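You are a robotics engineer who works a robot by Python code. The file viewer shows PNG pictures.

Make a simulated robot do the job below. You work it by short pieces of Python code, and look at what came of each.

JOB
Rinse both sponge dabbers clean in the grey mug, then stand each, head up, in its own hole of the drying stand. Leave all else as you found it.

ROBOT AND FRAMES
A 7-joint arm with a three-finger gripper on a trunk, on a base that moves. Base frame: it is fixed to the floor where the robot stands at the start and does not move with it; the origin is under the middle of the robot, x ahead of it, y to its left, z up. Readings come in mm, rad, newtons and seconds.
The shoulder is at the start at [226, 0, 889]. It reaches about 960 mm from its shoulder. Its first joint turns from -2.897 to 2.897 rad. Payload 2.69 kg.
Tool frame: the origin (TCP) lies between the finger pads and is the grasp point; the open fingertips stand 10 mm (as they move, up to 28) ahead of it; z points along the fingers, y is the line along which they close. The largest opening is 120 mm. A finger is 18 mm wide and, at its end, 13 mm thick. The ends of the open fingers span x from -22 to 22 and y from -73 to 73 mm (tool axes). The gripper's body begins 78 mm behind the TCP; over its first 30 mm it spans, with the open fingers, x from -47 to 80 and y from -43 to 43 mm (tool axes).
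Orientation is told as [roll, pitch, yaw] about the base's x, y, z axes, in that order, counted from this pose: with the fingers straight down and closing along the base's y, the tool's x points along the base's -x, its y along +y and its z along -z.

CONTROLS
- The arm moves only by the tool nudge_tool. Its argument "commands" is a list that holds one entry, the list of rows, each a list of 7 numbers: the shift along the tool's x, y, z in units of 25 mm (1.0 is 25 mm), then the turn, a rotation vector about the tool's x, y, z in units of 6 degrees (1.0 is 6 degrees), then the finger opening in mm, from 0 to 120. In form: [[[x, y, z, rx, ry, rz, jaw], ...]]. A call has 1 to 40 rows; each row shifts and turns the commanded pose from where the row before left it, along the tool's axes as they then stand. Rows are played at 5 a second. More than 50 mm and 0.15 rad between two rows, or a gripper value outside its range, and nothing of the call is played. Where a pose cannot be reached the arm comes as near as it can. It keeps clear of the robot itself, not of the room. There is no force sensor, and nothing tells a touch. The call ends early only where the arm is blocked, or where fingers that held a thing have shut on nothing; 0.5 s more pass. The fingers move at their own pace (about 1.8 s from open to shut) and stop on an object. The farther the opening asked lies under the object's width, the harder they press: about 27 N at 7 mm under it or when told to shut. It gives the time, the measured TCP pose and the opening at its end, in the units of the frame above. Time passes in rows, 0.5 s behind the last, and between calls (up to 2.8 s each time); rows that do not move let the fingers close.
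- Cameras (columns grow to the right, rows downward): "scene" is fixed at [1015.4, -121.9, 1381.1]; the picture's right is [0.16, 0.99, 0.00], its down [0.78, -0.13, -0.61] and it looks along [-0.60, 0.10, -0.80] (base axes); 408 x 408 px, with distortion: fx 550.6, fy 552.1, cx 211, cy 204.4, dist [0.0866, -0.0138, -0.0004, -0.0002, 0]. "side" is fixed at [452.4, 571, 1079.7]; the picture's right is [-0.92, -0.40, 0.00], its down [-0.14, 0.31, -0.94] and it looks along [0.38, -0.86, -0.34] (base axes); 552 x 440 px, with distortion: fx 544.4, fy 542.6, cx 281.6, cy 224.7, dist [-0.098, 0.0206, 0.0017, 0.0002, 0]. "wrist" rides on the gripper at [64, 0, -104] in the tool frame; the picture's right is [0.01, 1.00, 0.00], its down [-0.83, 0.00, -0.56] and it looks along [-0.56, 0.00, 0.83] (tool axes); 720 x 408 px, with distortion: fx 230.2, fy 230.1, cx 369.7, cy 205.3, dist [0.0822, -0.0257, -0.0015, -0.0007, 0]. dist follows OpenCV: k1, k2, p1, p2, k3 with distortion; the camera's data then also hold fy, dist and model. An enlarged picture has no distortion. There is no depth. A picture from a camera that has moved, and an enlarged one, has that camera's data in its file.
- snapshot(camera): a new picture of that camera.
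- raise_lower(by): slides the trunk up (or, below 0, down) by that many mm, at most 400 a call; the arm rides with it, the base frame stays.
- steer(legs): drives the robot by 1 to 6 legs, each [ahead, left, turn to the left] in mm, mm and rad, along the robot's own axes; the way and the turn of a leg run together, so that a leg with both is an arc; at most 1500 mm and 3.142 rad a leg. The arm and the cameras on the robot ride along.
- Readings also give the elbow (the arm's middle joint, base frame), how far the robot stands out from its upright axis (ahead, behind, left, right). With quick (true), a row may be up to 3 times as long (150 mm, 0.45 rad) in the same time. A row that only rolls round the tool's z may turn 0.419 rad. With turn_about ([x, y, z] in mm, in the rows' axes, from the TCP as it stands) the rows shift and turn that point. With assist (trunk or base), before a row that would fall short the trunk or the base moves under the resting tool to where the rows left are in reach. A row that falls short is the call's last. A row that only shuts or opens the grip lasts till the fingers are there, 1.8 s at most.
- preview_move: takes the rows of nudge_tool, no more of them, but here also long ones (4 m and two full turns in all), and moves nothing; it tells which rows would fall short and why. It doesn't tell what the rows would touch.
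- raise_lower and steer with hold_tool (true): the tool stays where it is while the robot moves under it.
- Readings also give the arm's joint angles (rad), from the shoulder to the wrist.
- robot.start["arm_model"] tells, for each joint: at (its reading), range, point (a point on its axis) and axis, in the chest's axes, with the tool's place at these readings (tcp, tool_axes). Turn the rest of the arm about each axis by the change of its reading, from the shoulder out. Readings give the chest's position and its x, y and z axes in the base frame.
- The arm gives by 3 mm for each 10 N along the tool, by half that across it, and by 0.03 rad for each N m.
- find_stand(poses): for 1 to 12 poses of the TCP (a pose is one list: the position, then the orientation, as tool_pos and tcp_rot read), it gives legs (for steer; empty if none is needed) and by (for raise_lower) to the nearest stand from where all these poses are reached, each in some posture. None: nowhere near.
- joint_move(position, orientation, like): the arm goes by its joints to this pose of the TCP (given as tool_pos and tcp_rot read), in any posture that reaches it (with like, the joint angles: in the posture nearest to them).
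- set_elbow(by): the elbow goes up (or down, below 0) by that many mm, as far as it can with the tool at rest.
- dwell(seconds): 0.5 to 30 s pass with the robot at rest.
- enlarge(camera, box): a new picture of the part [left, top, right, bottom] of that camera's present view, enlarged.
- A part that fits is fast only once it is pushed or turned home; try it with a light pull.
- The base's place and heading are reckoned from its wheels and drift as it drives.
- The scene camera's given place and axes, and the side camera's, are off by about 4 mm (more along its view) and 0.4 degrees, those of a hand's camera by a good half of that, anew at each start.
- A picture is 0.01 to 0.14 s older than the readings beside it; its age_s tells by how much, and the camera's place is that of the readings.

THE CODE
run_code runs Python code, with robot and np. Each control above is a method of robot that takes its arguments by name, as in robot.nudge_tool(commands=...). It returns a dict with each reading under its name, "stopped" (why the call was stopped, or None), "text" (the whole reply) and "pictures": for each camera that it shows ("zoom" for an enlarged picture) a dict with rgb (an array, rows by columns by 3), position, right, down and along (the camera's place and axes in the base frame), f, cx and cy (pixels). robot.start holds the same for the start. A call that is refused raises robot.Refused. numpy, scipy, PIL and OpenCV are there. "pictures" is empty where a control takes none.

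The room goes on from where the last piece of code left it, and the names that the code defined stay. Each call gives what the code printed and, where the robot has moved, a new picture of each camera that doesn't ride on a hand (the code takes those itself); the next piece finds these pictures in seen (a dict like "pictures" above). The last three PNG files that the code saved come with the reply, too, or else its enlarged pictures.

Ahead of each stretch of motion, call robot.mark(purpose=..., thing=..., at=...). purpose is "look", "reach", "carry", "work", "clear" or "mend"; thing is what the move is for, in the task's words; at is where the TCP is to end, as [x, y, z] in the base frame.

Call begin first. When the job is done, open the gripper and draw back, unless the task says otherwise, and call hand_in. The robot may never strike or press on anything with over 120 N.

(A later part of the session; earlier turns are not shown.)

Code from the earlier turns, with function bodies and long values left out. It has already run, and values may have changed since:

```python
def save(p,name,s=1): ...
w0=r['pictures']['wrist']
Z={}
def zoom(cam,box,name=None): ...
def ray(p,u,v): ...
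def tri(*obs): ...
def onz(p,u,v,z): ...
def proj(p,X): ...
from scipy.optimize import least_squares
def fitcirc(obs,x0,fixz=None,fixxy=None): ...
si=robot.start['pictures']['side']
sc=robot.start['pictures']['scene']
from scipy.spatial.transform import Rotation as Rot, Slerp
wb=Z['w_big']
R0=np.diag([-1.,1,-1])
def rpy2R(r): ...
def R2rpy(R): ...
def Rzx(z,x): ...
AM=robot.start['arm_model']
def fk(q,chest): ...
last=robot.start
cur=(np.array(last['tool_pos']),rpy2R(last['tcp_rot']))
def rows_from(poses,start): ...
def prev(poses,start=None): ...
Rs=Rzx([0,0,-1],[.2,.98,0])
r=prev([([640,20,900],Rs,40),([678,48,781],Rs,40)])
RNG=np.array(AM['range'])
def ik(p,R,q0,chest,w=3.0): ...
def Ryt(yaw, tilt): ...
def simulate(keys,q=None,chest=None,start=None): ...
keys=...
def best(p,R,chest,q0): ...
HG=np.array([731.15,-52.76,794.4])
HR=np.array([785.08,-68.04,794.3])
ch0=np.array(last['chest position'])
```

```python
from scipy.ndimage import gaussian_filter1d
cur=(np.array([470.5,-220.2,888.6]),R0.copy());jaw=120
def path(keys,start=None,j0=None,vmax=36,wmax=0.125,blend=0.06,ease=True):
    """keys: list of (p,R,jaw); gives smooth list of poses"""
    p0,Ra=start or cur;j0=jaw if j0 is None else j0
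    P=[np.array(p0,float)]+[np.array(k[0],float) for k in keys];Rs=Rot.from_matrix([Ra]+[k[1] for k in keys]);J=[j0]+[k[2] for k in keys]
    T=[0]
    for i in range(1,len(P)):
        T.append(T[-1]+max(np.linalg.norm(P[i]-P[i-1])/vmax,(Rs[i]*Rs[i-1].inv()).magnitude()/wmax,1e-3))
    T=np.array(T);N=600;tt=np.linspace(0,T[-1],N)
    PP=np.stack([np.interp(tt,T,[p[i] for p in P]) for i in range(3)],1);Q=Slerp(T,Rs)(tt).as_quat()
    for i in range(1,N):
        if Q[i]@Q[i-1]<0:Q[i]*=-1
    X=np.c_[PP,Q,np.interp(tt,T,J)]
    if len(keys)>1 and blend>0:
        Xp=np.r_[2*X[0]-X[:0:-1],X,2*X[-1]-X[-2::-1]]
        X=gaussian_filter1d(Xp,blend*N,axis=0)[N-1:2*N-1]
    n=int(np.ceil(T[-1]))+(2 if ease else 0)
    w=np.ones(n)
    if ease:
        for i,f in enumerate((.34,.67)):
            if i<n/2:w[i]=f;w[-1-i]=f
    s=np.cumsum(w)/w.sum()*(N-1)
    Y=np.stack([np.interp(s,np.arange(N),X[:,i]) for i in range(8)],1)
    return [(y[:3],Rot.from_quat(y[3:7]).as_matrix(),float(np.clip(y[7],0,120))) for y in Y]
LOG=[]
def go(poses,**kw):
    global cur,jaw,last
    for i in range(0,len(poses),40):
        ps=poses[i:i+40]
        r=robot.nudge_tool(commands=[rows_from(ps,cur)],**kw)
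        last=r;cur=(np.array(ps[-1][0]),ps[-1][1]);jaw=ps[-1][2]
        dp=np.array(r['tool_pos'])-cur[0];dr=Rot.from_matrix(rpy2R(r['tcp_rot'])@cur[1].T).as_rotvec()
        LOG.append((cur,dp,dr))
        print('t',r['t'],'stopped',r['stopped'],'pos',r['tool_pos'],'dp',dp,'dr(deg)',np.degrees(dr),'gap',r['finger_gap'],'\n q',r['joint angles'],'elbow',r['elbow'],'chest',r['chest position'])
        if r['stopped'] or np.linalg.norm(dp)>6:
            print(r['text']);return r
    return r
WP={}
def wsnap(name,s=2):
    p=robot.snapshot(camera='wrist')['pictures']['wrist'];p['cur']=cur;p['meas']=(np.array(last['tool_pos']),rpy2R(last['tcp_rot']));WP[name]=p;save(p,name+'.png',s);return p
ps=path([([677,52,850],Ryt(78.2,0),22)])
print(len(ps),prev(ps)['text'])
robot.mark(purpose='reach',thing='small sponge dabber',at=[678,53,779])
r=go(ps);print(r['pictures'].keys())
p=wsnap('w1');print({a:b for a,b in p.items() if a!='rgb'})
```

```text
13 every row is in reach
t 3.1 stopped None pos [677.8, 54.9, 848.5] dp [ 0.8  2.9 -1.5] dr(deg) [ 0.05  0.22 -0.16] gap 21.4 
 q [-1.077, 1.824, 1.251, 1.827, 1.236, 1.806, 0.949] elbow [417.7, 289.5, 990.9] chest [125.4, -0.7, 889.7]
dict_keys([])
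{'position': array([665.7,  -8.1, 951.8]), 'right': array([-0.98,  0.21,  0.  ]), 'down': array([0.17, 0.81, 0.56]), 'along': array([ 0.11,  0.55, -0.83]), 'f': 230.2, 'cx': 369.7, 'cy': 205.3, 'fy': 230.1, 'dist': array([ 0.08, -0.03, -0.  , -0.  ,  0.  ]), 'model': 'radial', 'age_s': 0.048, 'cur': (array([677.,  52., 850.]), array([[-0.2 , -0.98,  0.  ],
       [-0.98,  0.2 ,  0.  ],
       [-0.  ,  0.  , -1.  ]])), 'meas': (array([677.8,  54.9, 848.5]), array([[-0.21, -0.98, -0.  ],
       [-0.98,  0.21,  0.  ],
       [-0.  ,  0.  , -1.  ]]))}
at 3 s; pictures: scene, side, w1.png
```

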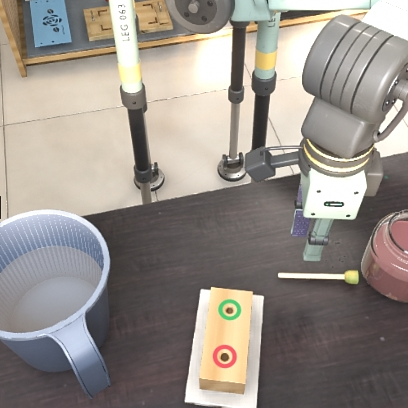

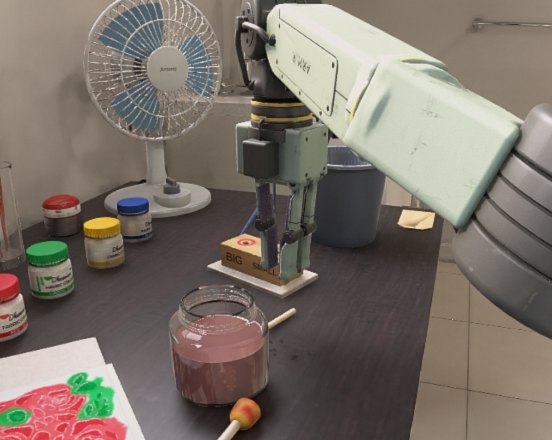

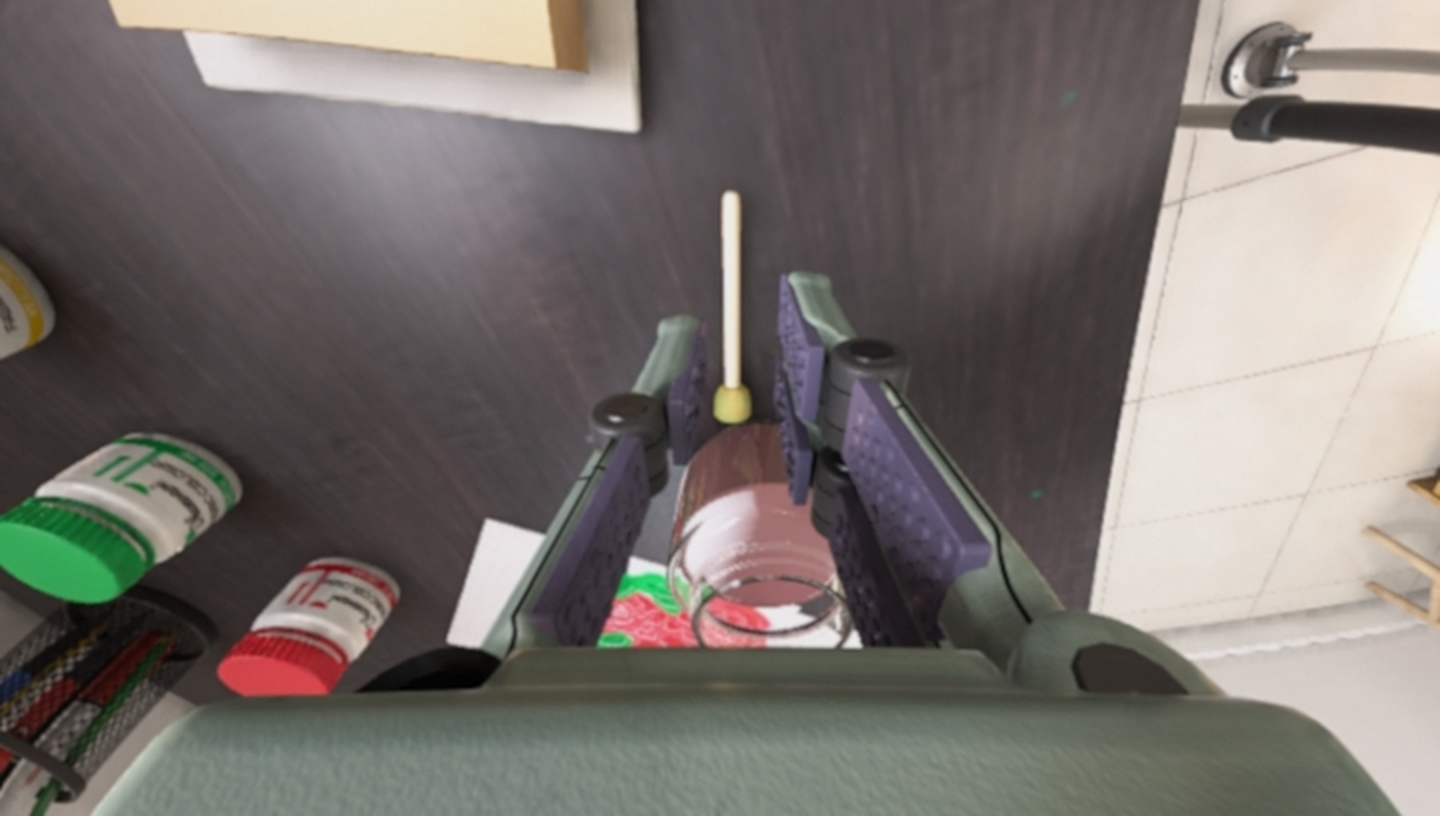

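```python
def zs(cam,box,name,s=2):
    p=zoom(cam,box);Z[name]=p;p['cur']=cur;p['meas']=(np.array(last['tool_pos']),rpy2R(last['tcp_rot']));save(p,name+'.png',s);return p
r=robot.snapshot(camera='side');print(r['text'])
zs('scene',[272,200,362,290],'sc1')
zs('side',[235,235,335,335],'si1')
zs('wrist',[290,80,450,260],'wz1')
```

```text
taken
at 3 s; pictures: sc1.png, si1.png, wz1.png
```

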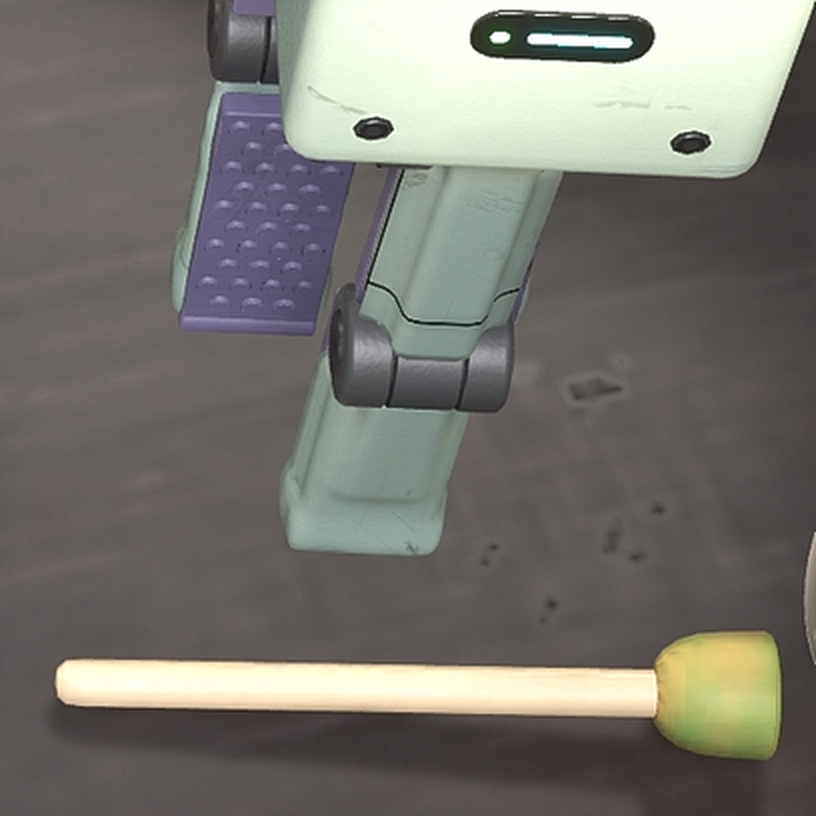

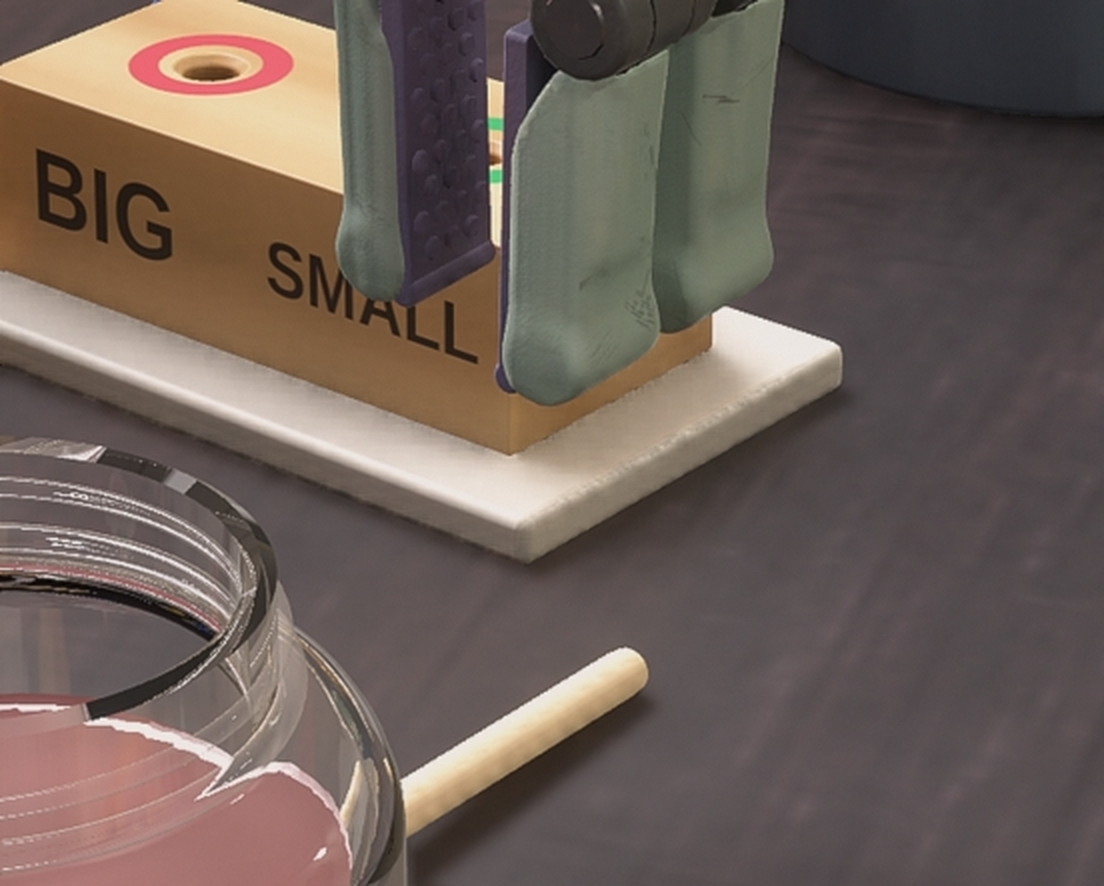

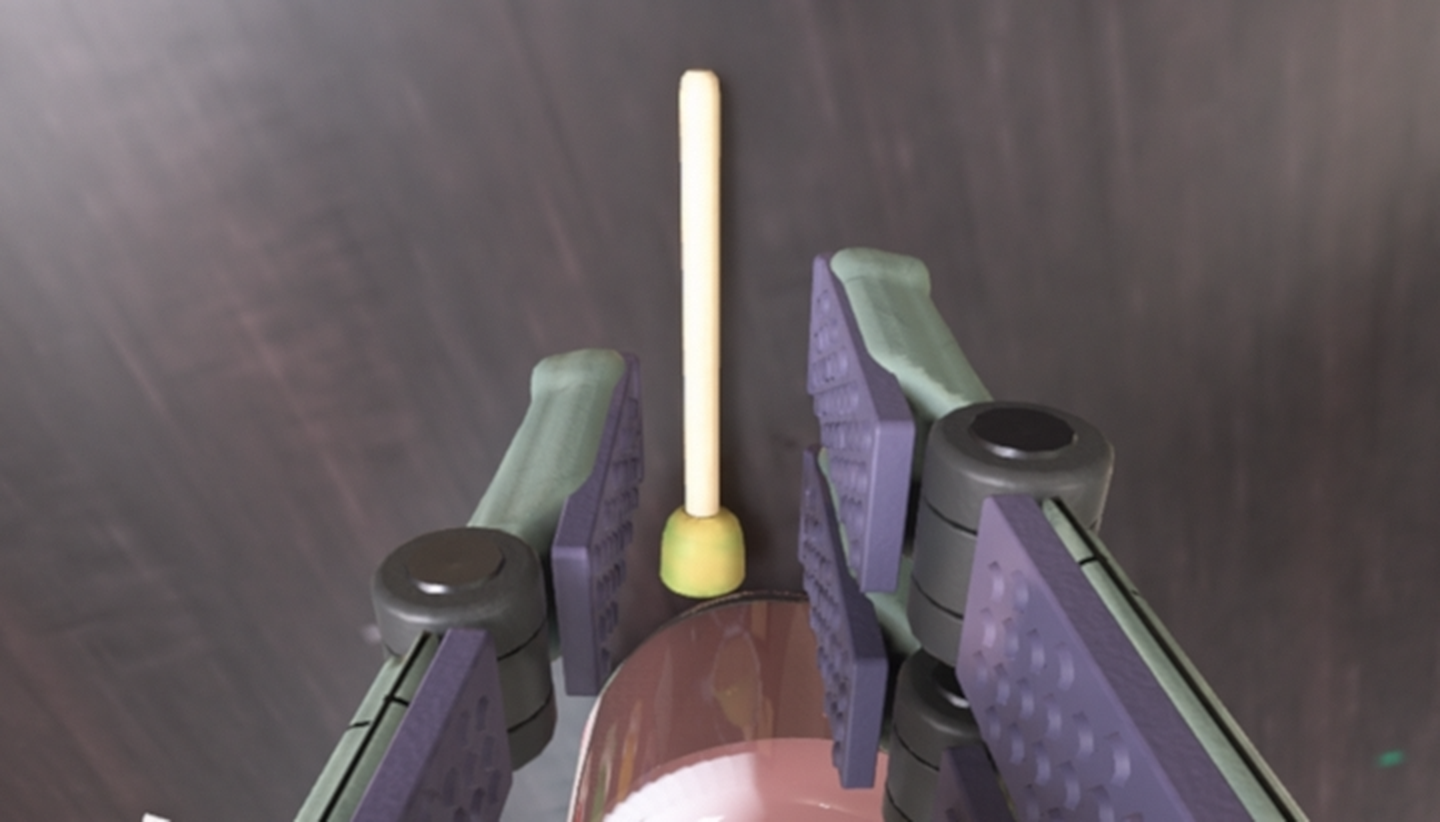

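```python
zs('wrist',[40,0,340,100],'wz1b')
save(Z['w_fr']['rgb'][260:410,100:320],'t.png',5)
zs('side',[200,215,330,305],'si_stand1')
for n in ('wz1',):
    p=Z[n];t,R=p['meas'];print(R.T@(p['position']-t),R.T@p['along'],R.T@p['right'])
t,R=np.array(robot.start['tool_pos']),rpy2R(robot.start['tcp_rot']);print(R.T@(w0['position']-t))
print(tri((Z['sc1'],29,341.5),(Z['si1'],315,334)),tri((Z['sc1'],29,341.5),(Z['si1'],315,334),(Z['wz1'],349.5,36.5)))
print(tri((Z['si1'],247,129),(Z['wz1'],319,178)),tri((Z['si1'],205,152.5),(Z['wz1'],322,239)),tri((Z['sc1'],90,165.5),(Z['wz1'],408,128)))
```

```text
[  64.14   -0.81 -103.3 ] [-0.56  0.    0.83] [0. 1. 0.]
[  65.8     0.47 -101.93]
(array([674.02,  22.96, 755.07]), [1.87, 1.87]) (array([674.32,  22.35, 754.93]), [1.97, 1.91, 0.73])
(array([687.05,  42.78, 822.17]), [0.61, 0.61]) (array([690.86,  60.48, 822.  ]), [0.79, 0.79]) (array([662.14,  33.46, 827.11]), [0.58, 0.58])
at 3 s; pictures: wz1b.png, t.png, si_stand1.png
```

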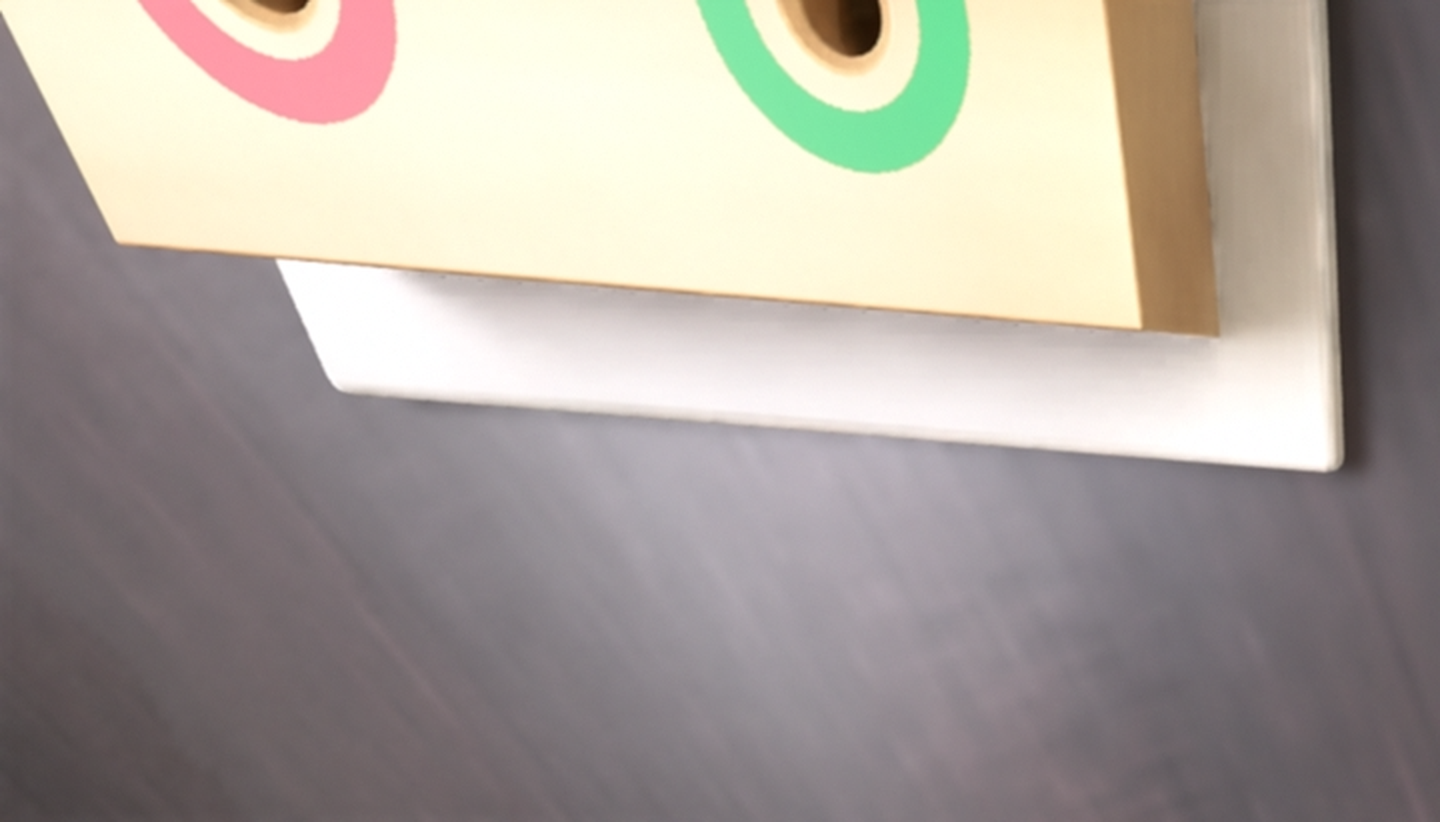

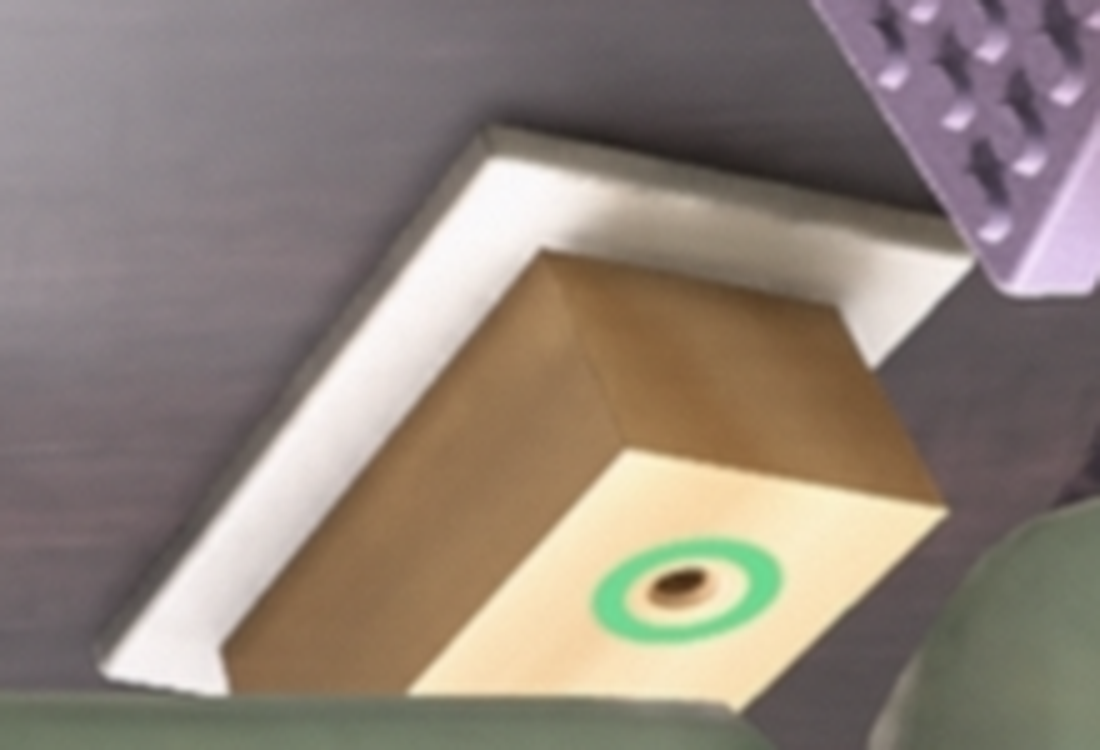

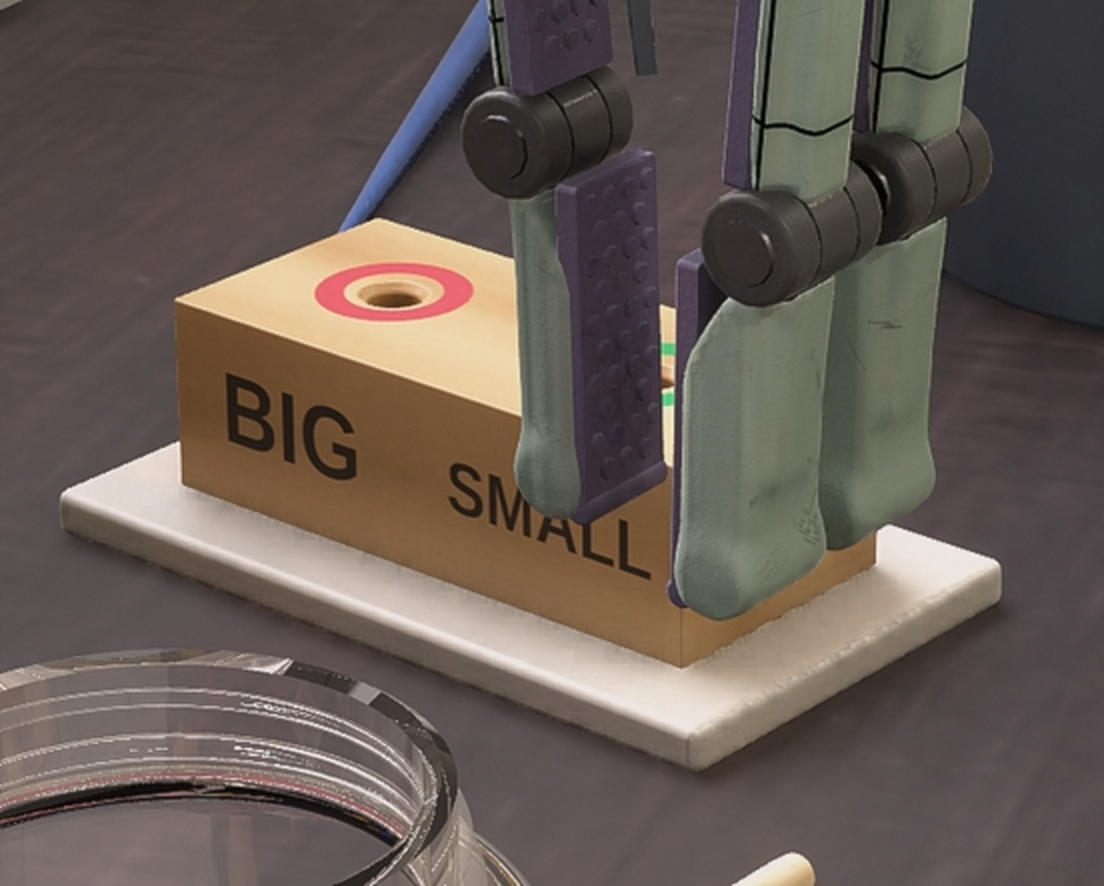

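```python
def camR(p): return np.stack([p['right'],p['down'],p['along']],1)
def orth(M):
    U,_,V=np.linalg.svd(M);return U@V
POSES={0:(np.array(robot.start['tool_pos']),rpy2R(robot.start['tcp_rot']),w0),1:(*Z['wz1']['meas'],Z['wz1'])}
Mw=orth(POSES[0][1].T@camR(w0)+POSES[1][1].T@camR(Z['wz1']))
OBS=[] # (point, cam, pose id, picture, u, v, sigma px)
def ob(pt,cam,pid,pic,u,v,s=1,sg=1.0): OBS.append((pt,cam,pid,Z[pic],(u+.5)/s-.5,(v+.5)/s-.5,sg))
for n,(u1,v1),(u2,v2) in [('green',(203,102.5),(325.5,187)),('red',(187.5,246.5),(197,146)),
   ('c1',(145,32),(440,185)),('c2',(275.5,45),(341,234)),('c3',(251,331),(88,150)),('c4',(107,315),(190,110))]:
    ob(n,'scene',None,'sc_stand',u1,v1);ob(n,'side',None,'si_stand',u2,v2)
for n,(u,v) in dict(green=(687,590),c1=(627,448),c2=(949,511),c2b=(835,306)).items(): ob(n,'wrist',0,'w_fr',u/5+99.6,v/5+259.6,sg=.6)
for n,(u,v) in dict(c2=(1141,328),c3=(118,241),c2b=(1219,336)).items(): ob(n,'wrist',1,'wz1b',u,v,2)
ob('c2b','side',None,'si_stand1',682,667,2)
ob('send','scene',None,'sc1',58,683,2,2);ob('send','side',None,'si1',632,666,2,2);ob('send','wrist',1,'wz1',699,73,2,2)
ob('sneck','scene',None,'sc1',656,693,2,2);ob('sneck','wrist',1,'wz1',702,510,2,2)
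# tool-fixed points: name -> (x,y,key of z)
TP={'A22':(22,10.7,'z21'),'A4':(4,10.7,'z21'),'B4':(-4,10.7,'z21'),'B22':(-22,10.7,'z21'),'T9':(9,-10.7,'z21'),'Tm9':(-9,-10.7,'z21'),
    'oA22':(22,60,'zo'),'oA4':(4,60,'zo'),'oB4':(-4,60,'zo'),'oB22':(-22,60,'zo'),'oT9':(9,-60,'zo'),'oTm9':(-9,-60,'zo')}
for n,(u,v) in dict(A22=(815,256),A4=(808,388),B4=(804,447),B22=(799,556),T9=(639,355),Tm9=(644,478)).items(): ob(n,'wrist',1,'wz1',u,v,2,2)
ob('A22','scene',1,'sc1',180,331,2,2);ob('A4','scene',1,'sc1',313,335,2,2)
ob('T9','side',1,'si1',495,261,2,2);ob('Tm9','side',1,'si1',411,307,2,2);ob('B22','side',1,'si1',497,389,2,2)
for n,(u,v) in dict(oA22=(258,38),oA4=(237,106),oB4=(229,132),oB22=(212,186)).items(): ob(n,'wrist',0,'w_fr',u,v,1,2)
for n,(u,v) in dict(oT9=(422,45),oTm9=(439,108)).items(): ob(n,'wrist',0,'w_fl',u,v,1,2)
CAL={}
def bundle(verbose=True):
    wn=sorted({o[0] for o in OBS if o[0] not in TP});zn=sorted({v[2] for v in TP.values()});pn=sorted(POSES)
    init={n:tri(*[(o[3],o[4],o[5]) for o in OBS if o[0]==n])[0] for n in wn}
    rv=lambda v:Rot.from_rotvec(np.radians(v)).as_matrix()
    def unpack(x):
        C={};i=0
        for c,p in (('scene',sc),('side',si)):
            C[c]=(p['position']+x[i:i+3],rv(x[i+3:i+6])@orth(camR(p)));i+=6
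        C['mount']=(np.array([64,0,-104.])+x[i:i+3],rv(x[i+3:i+6])@Mw);i+=6
        C['given']=(np.array([64,0,-104.])+x[i:i+3],rv(x[i+3:i+6])@Mw);i+=6
        for k in pn: C[k]=(POSES[k][0]+x[i:i+3],rv(x[i+3:i+6])@POSES[k][1]);i+=6
        for n in wn: C[n]=init[n]+x[i:i+3];i+=3
        for n in zn: C[n]=(10 if n=='zo' else 27)+x[i];i+=1
        return C
    def res(x,det=False):
        C=unpack(x);out=[x[0:3]/4,x[3:6]/.3,x[6:9]/4,x[9:12]/.3,x[12:15]/2,x[15:18]/.25,x[18:21]/2,x[21:24]/.25];dd=[]
        for j,k in enumerate(pn):
            out+= [x[24+6*j:27+6*j]/.7,x[27+6*j:30+6*j]/.12]
            t,R=C[k];g=POSES[k][2]
            out+=[(t+R@C['given'][0]-g['position'])/.7,np.degrees(Rot.from_matrix(R@C['given'][1]@orth(camR(g)).T).as_rotvec())/.12]
        for pt,cam,pid,p,u,v,sg in OBS:
            X=C[pid][0]+C[pid][1]@np.array([TP[pt][0],TP[pt][1],C[TP[pt][2]]]) if pt in TP else C[pt]
            o,R=(C[pid][0]+C[pid][1]@C['mount'][0],C[pid][1]@C['mount'][1]) if cam=='wrist' else C[cam]
            c=R.T@(X-o);e=np.array([p['f']*c[0]/c[2]+p['cx']-u,p['f']*c[1]/c[2]+p['cy']-v]);out.append(e/sg);dd.append((pt,cam,pid,e))
        zz=np.array([C[n][2] for n in ('c1','c2','c3','c4','green','red')]);out.append((zz-zz.mean())/.25)
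        out.append([(C['zo']-10)/.5])
        return dd if det else np.concatenate(out)
    s=least_squares(res,np.zeros(24+6*len(pn)+3*len(wn)+len(zn)),loss='soft_l1',f_scale=2)
    C=unpack(s.x);CAL.update(C)
    if verbose:
        print('cost',s.cost);print(s.x[:24+6*len(pn)].reshape(-1,6))
        for n in wn+zn:print(n,C[n])
        print([(a,b,c,e.round(1)) for a,b,c,e in res(s.x,True) if np.abs(e).max()>2])
    return C
C=bundle()
```

```text
cost 13.783070184476976
[[ 0.64  1.83 -3.72 -0.03 -0.19  0.01]
 [ 0.36 -0.23 -1.22  0.19 -0.1  -0.11]
 [-1.54 -0.57  2.91  0.1  -0.01  0.18]
 [ 0.91 -0.24  1.29 -0.01  0.   -0.01]
 [-0.34  0.35 -0.26 -0.   -0.    0.05]
 [ 0.3   0.31  0.25  0.01 -0.02 -0.07]]
c1 [699.56 -68.83 790.31]
c2 [713.32 -20.85 790.42]
c2b [713.47 -21.01 756.49]
c3 [819.07 -51.18 790.26]
c4 [805.53 -99.04 790.14]
green [732.4  -52.12 790.5 ]
red [786.37 -67.55 790.5 ]
send [675.52  23.36 751.58]
sneck [692.95 105.39 755.81]
z21 28.796740886286354
zo 9.776593815695946
[('B22', 'side', 1, array([-3.4, -2. ]))]
at 3 s; pictures: none, as the robot has not moved
```

```python
def fix(p,cam,pose=None):
    q=dict(p)
    if cam=='wrist':
        t,R=pose;o,Rc=t+R@CAL['mount'][0],R@CAL['mount'][1]
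    else:o,Rc=CAL[cam]
    q.update(position=o,right=Rc[:,0],down=Rc[:,1],along=Rc[:,2]);return q
cur=(np.array([677.9,54.6,849.0]),Ryt(78.1,0))
robot.mark(purpose='reach',thing='small sponge dabber',at=[682,53.5,779.5])
r=go(path([([681.8,53.3,780],Ryt(78.1,0),22)],vmax=20))
zs('scene',[272,215,362,305],'sc2')
zs('side',[235,275,335,355],'si2')
zs('wrist',[290,80,450,260],'wz2')
```

```text
t 4.7 stopped None pos [679.3, 50.8, 779.8] dp [-2.5 -2.5 -0.2] dr(deg) [ 0.08  0.1  -0.18] gap 21.4 
 q [-1.084, 1.74, 1.358, 1.906, 1.339, 1.716, 0.925] elbow [422.0, 294.5, 957.7] chest [125.4, -0.7, 889.7]
at 5 s; pictures: scene, side, sc2.png, si2.png, wz2.png
```

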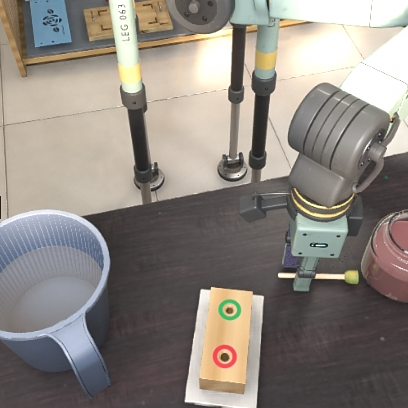

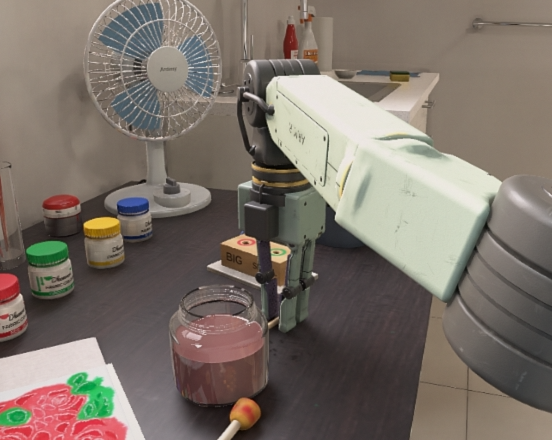

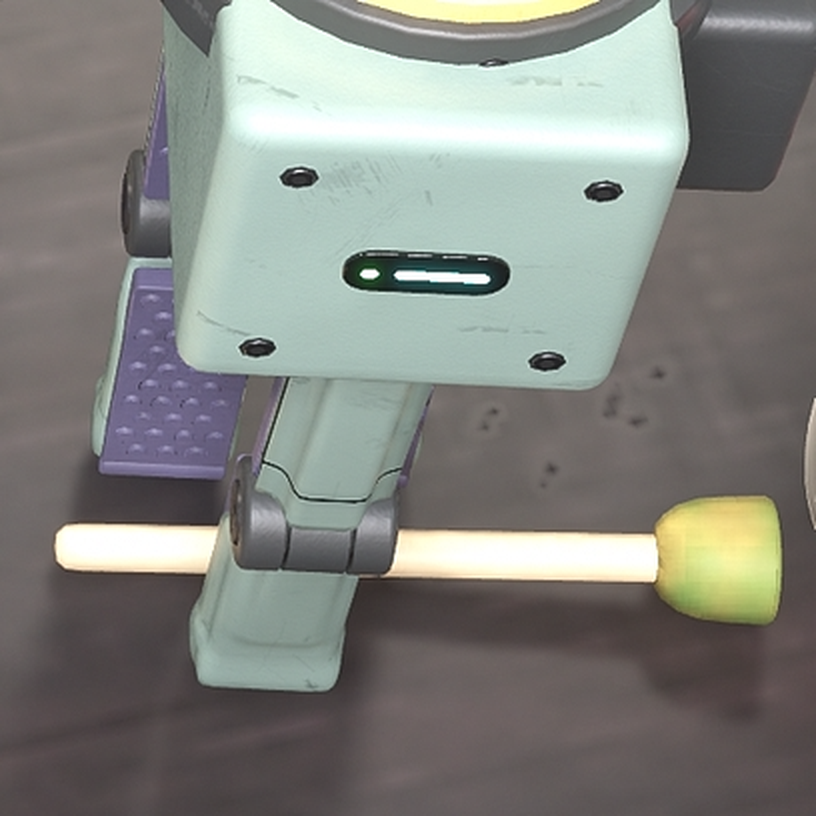

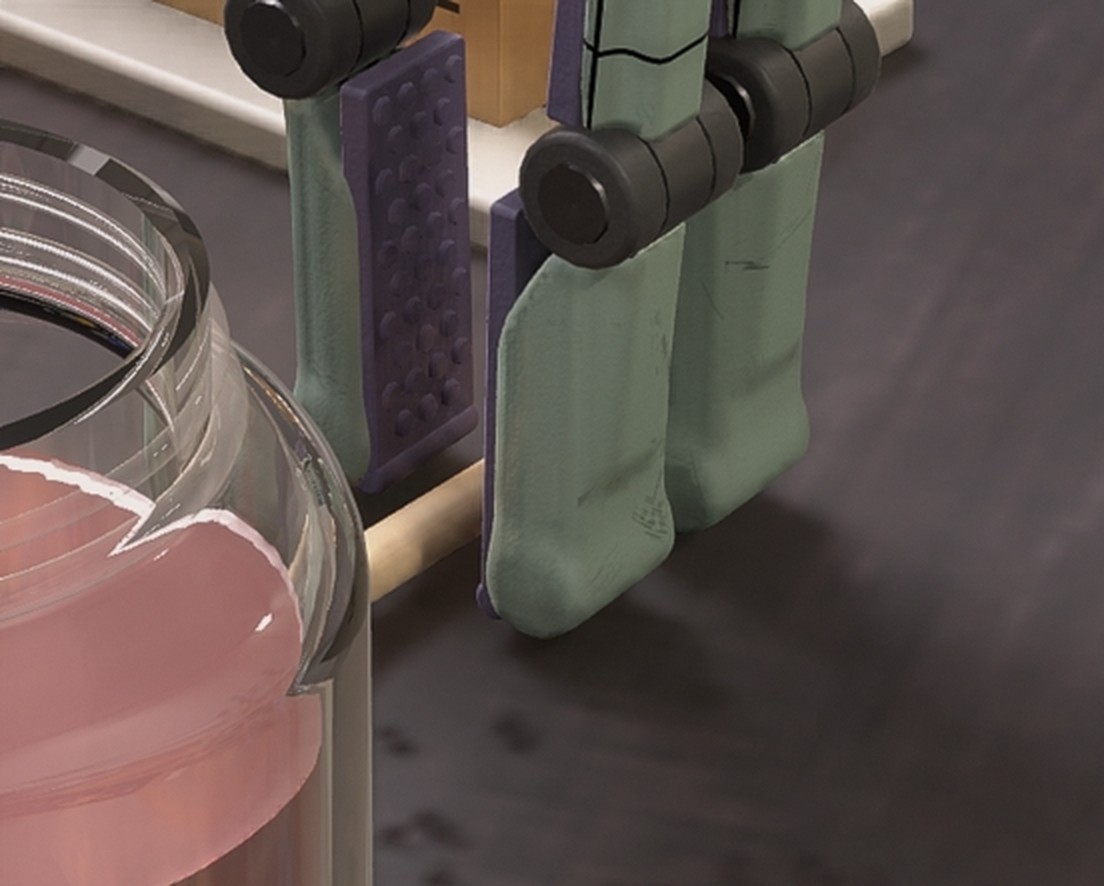

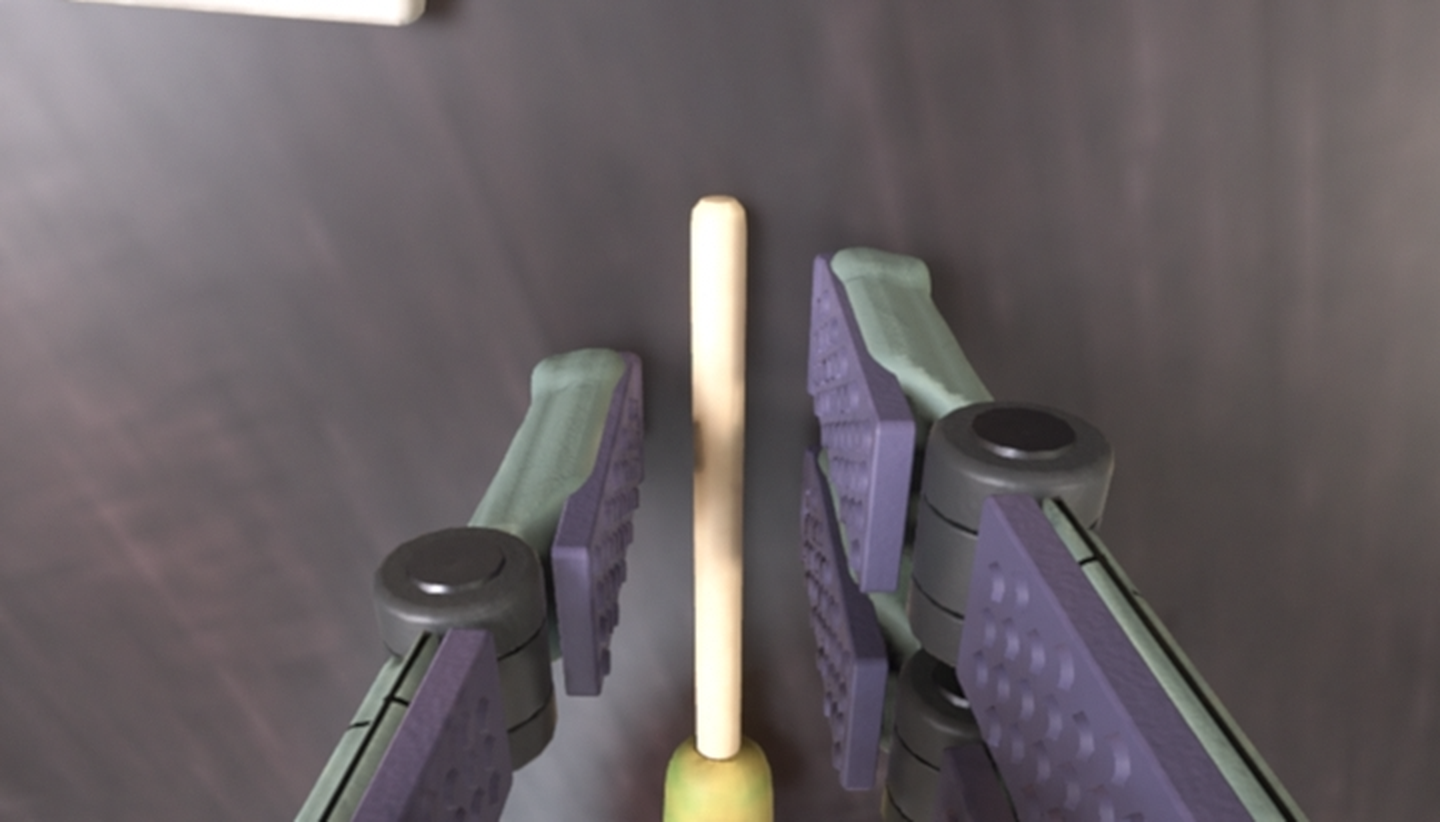

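```python
POSES[2]=(*Z['wz2']['meas'],Z['wz2'])
ob('send','wrist',2,'wz2',718,199,2,2);ob('sneck','wrist',2,'wz2',719,752,2,2)
ob('A22','scene',2,'sc2',99,473,2,2);ob('A4','scene',2,'sc2',221,478,2,2)
ob('T9','side',2,'si2',477,428,2,2);ob('Tm9','side',2,'si2',375,493,2,2);ob('B22','side',2,'si2',478,614,2,2)
C=bundle();print(C[1][0],C[2][0],C[2][0][2]-C['z21'])
```

```text
cost 22.739042662451162
[[-0.42  1.14 -3.28  0.02 -0.27 -0.03]
 [ 0.03 -0.59 -1.1   0.22 -0.03 -0.09]
 [-1.65 -0.56  2.94  0.09  0.02  0.19]
 [ 0.36 -0.52  0.81  0.   -0.03  0.  ]
 [-0.63  0.48 -0.53 -0.    0.01  0.05]
 [-0.07  0.29 -0.12  0.01 -0.   -0.07]
 [ 0.74  0.31  0.73 -0.02 -0.02 -0.  ]]
c1 [699.16 -68.82 789.92]
c2 [712.92 -20.84 790.03]
c2b [713.03 -21.01 756.14]
c3 [818.67 -51.19 789.81]
c4 [805.14 -99.08 789.69]
green [731.99 -52.11 790.09]
red [785.97 -67.56 790.07]
send [675.08  23.32 751.19]
sneck [692.65 105.61 755.87]
z21 28.630678510806888
zo 9.78350286702986
[('B22', 'side', 1, array([-3.7, -2.2])), ('Tm9', 'side', 2, array([3.8, 2.1])), ('B22', 'side', 2, array([-3. , -2.6]))]
[677.73  55.19 848.38] [680.04  51.11 780.53] 751.8946297791678
at 5 s; pictures: none, as the robot has not moved
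```

```python
cur=(np.array([680.4,51.0,780.6]),Ryt(78.1,0))
g=np.array([680.8,51.0,777.7])
robot.mark(purpose='reach',thing='small sponge dabber',at=list(g))
r=go([(g,cur[1],22),(g,cur[1],0)])
zs('wrist',[290,80,450,260],'wz3')
zs('side',[235,275,335,355],'si3')
```

```text
t 5.7 stopped None pos [681.1, 49.9, 778.8] dp [ 0.3 -1.1  1.1] dr(deg) [0.07 0.04 0.22] gap 7.0 
 q [-1.082, 1.738, 1.363, 1.906, 1.342, 1.712, 0.918] elbow [422.6, 297.1, 956.1] chest [125.4, -0.7, 889.7]
at 6 s; pictures: scene, side, wz3.png, si3.png
```

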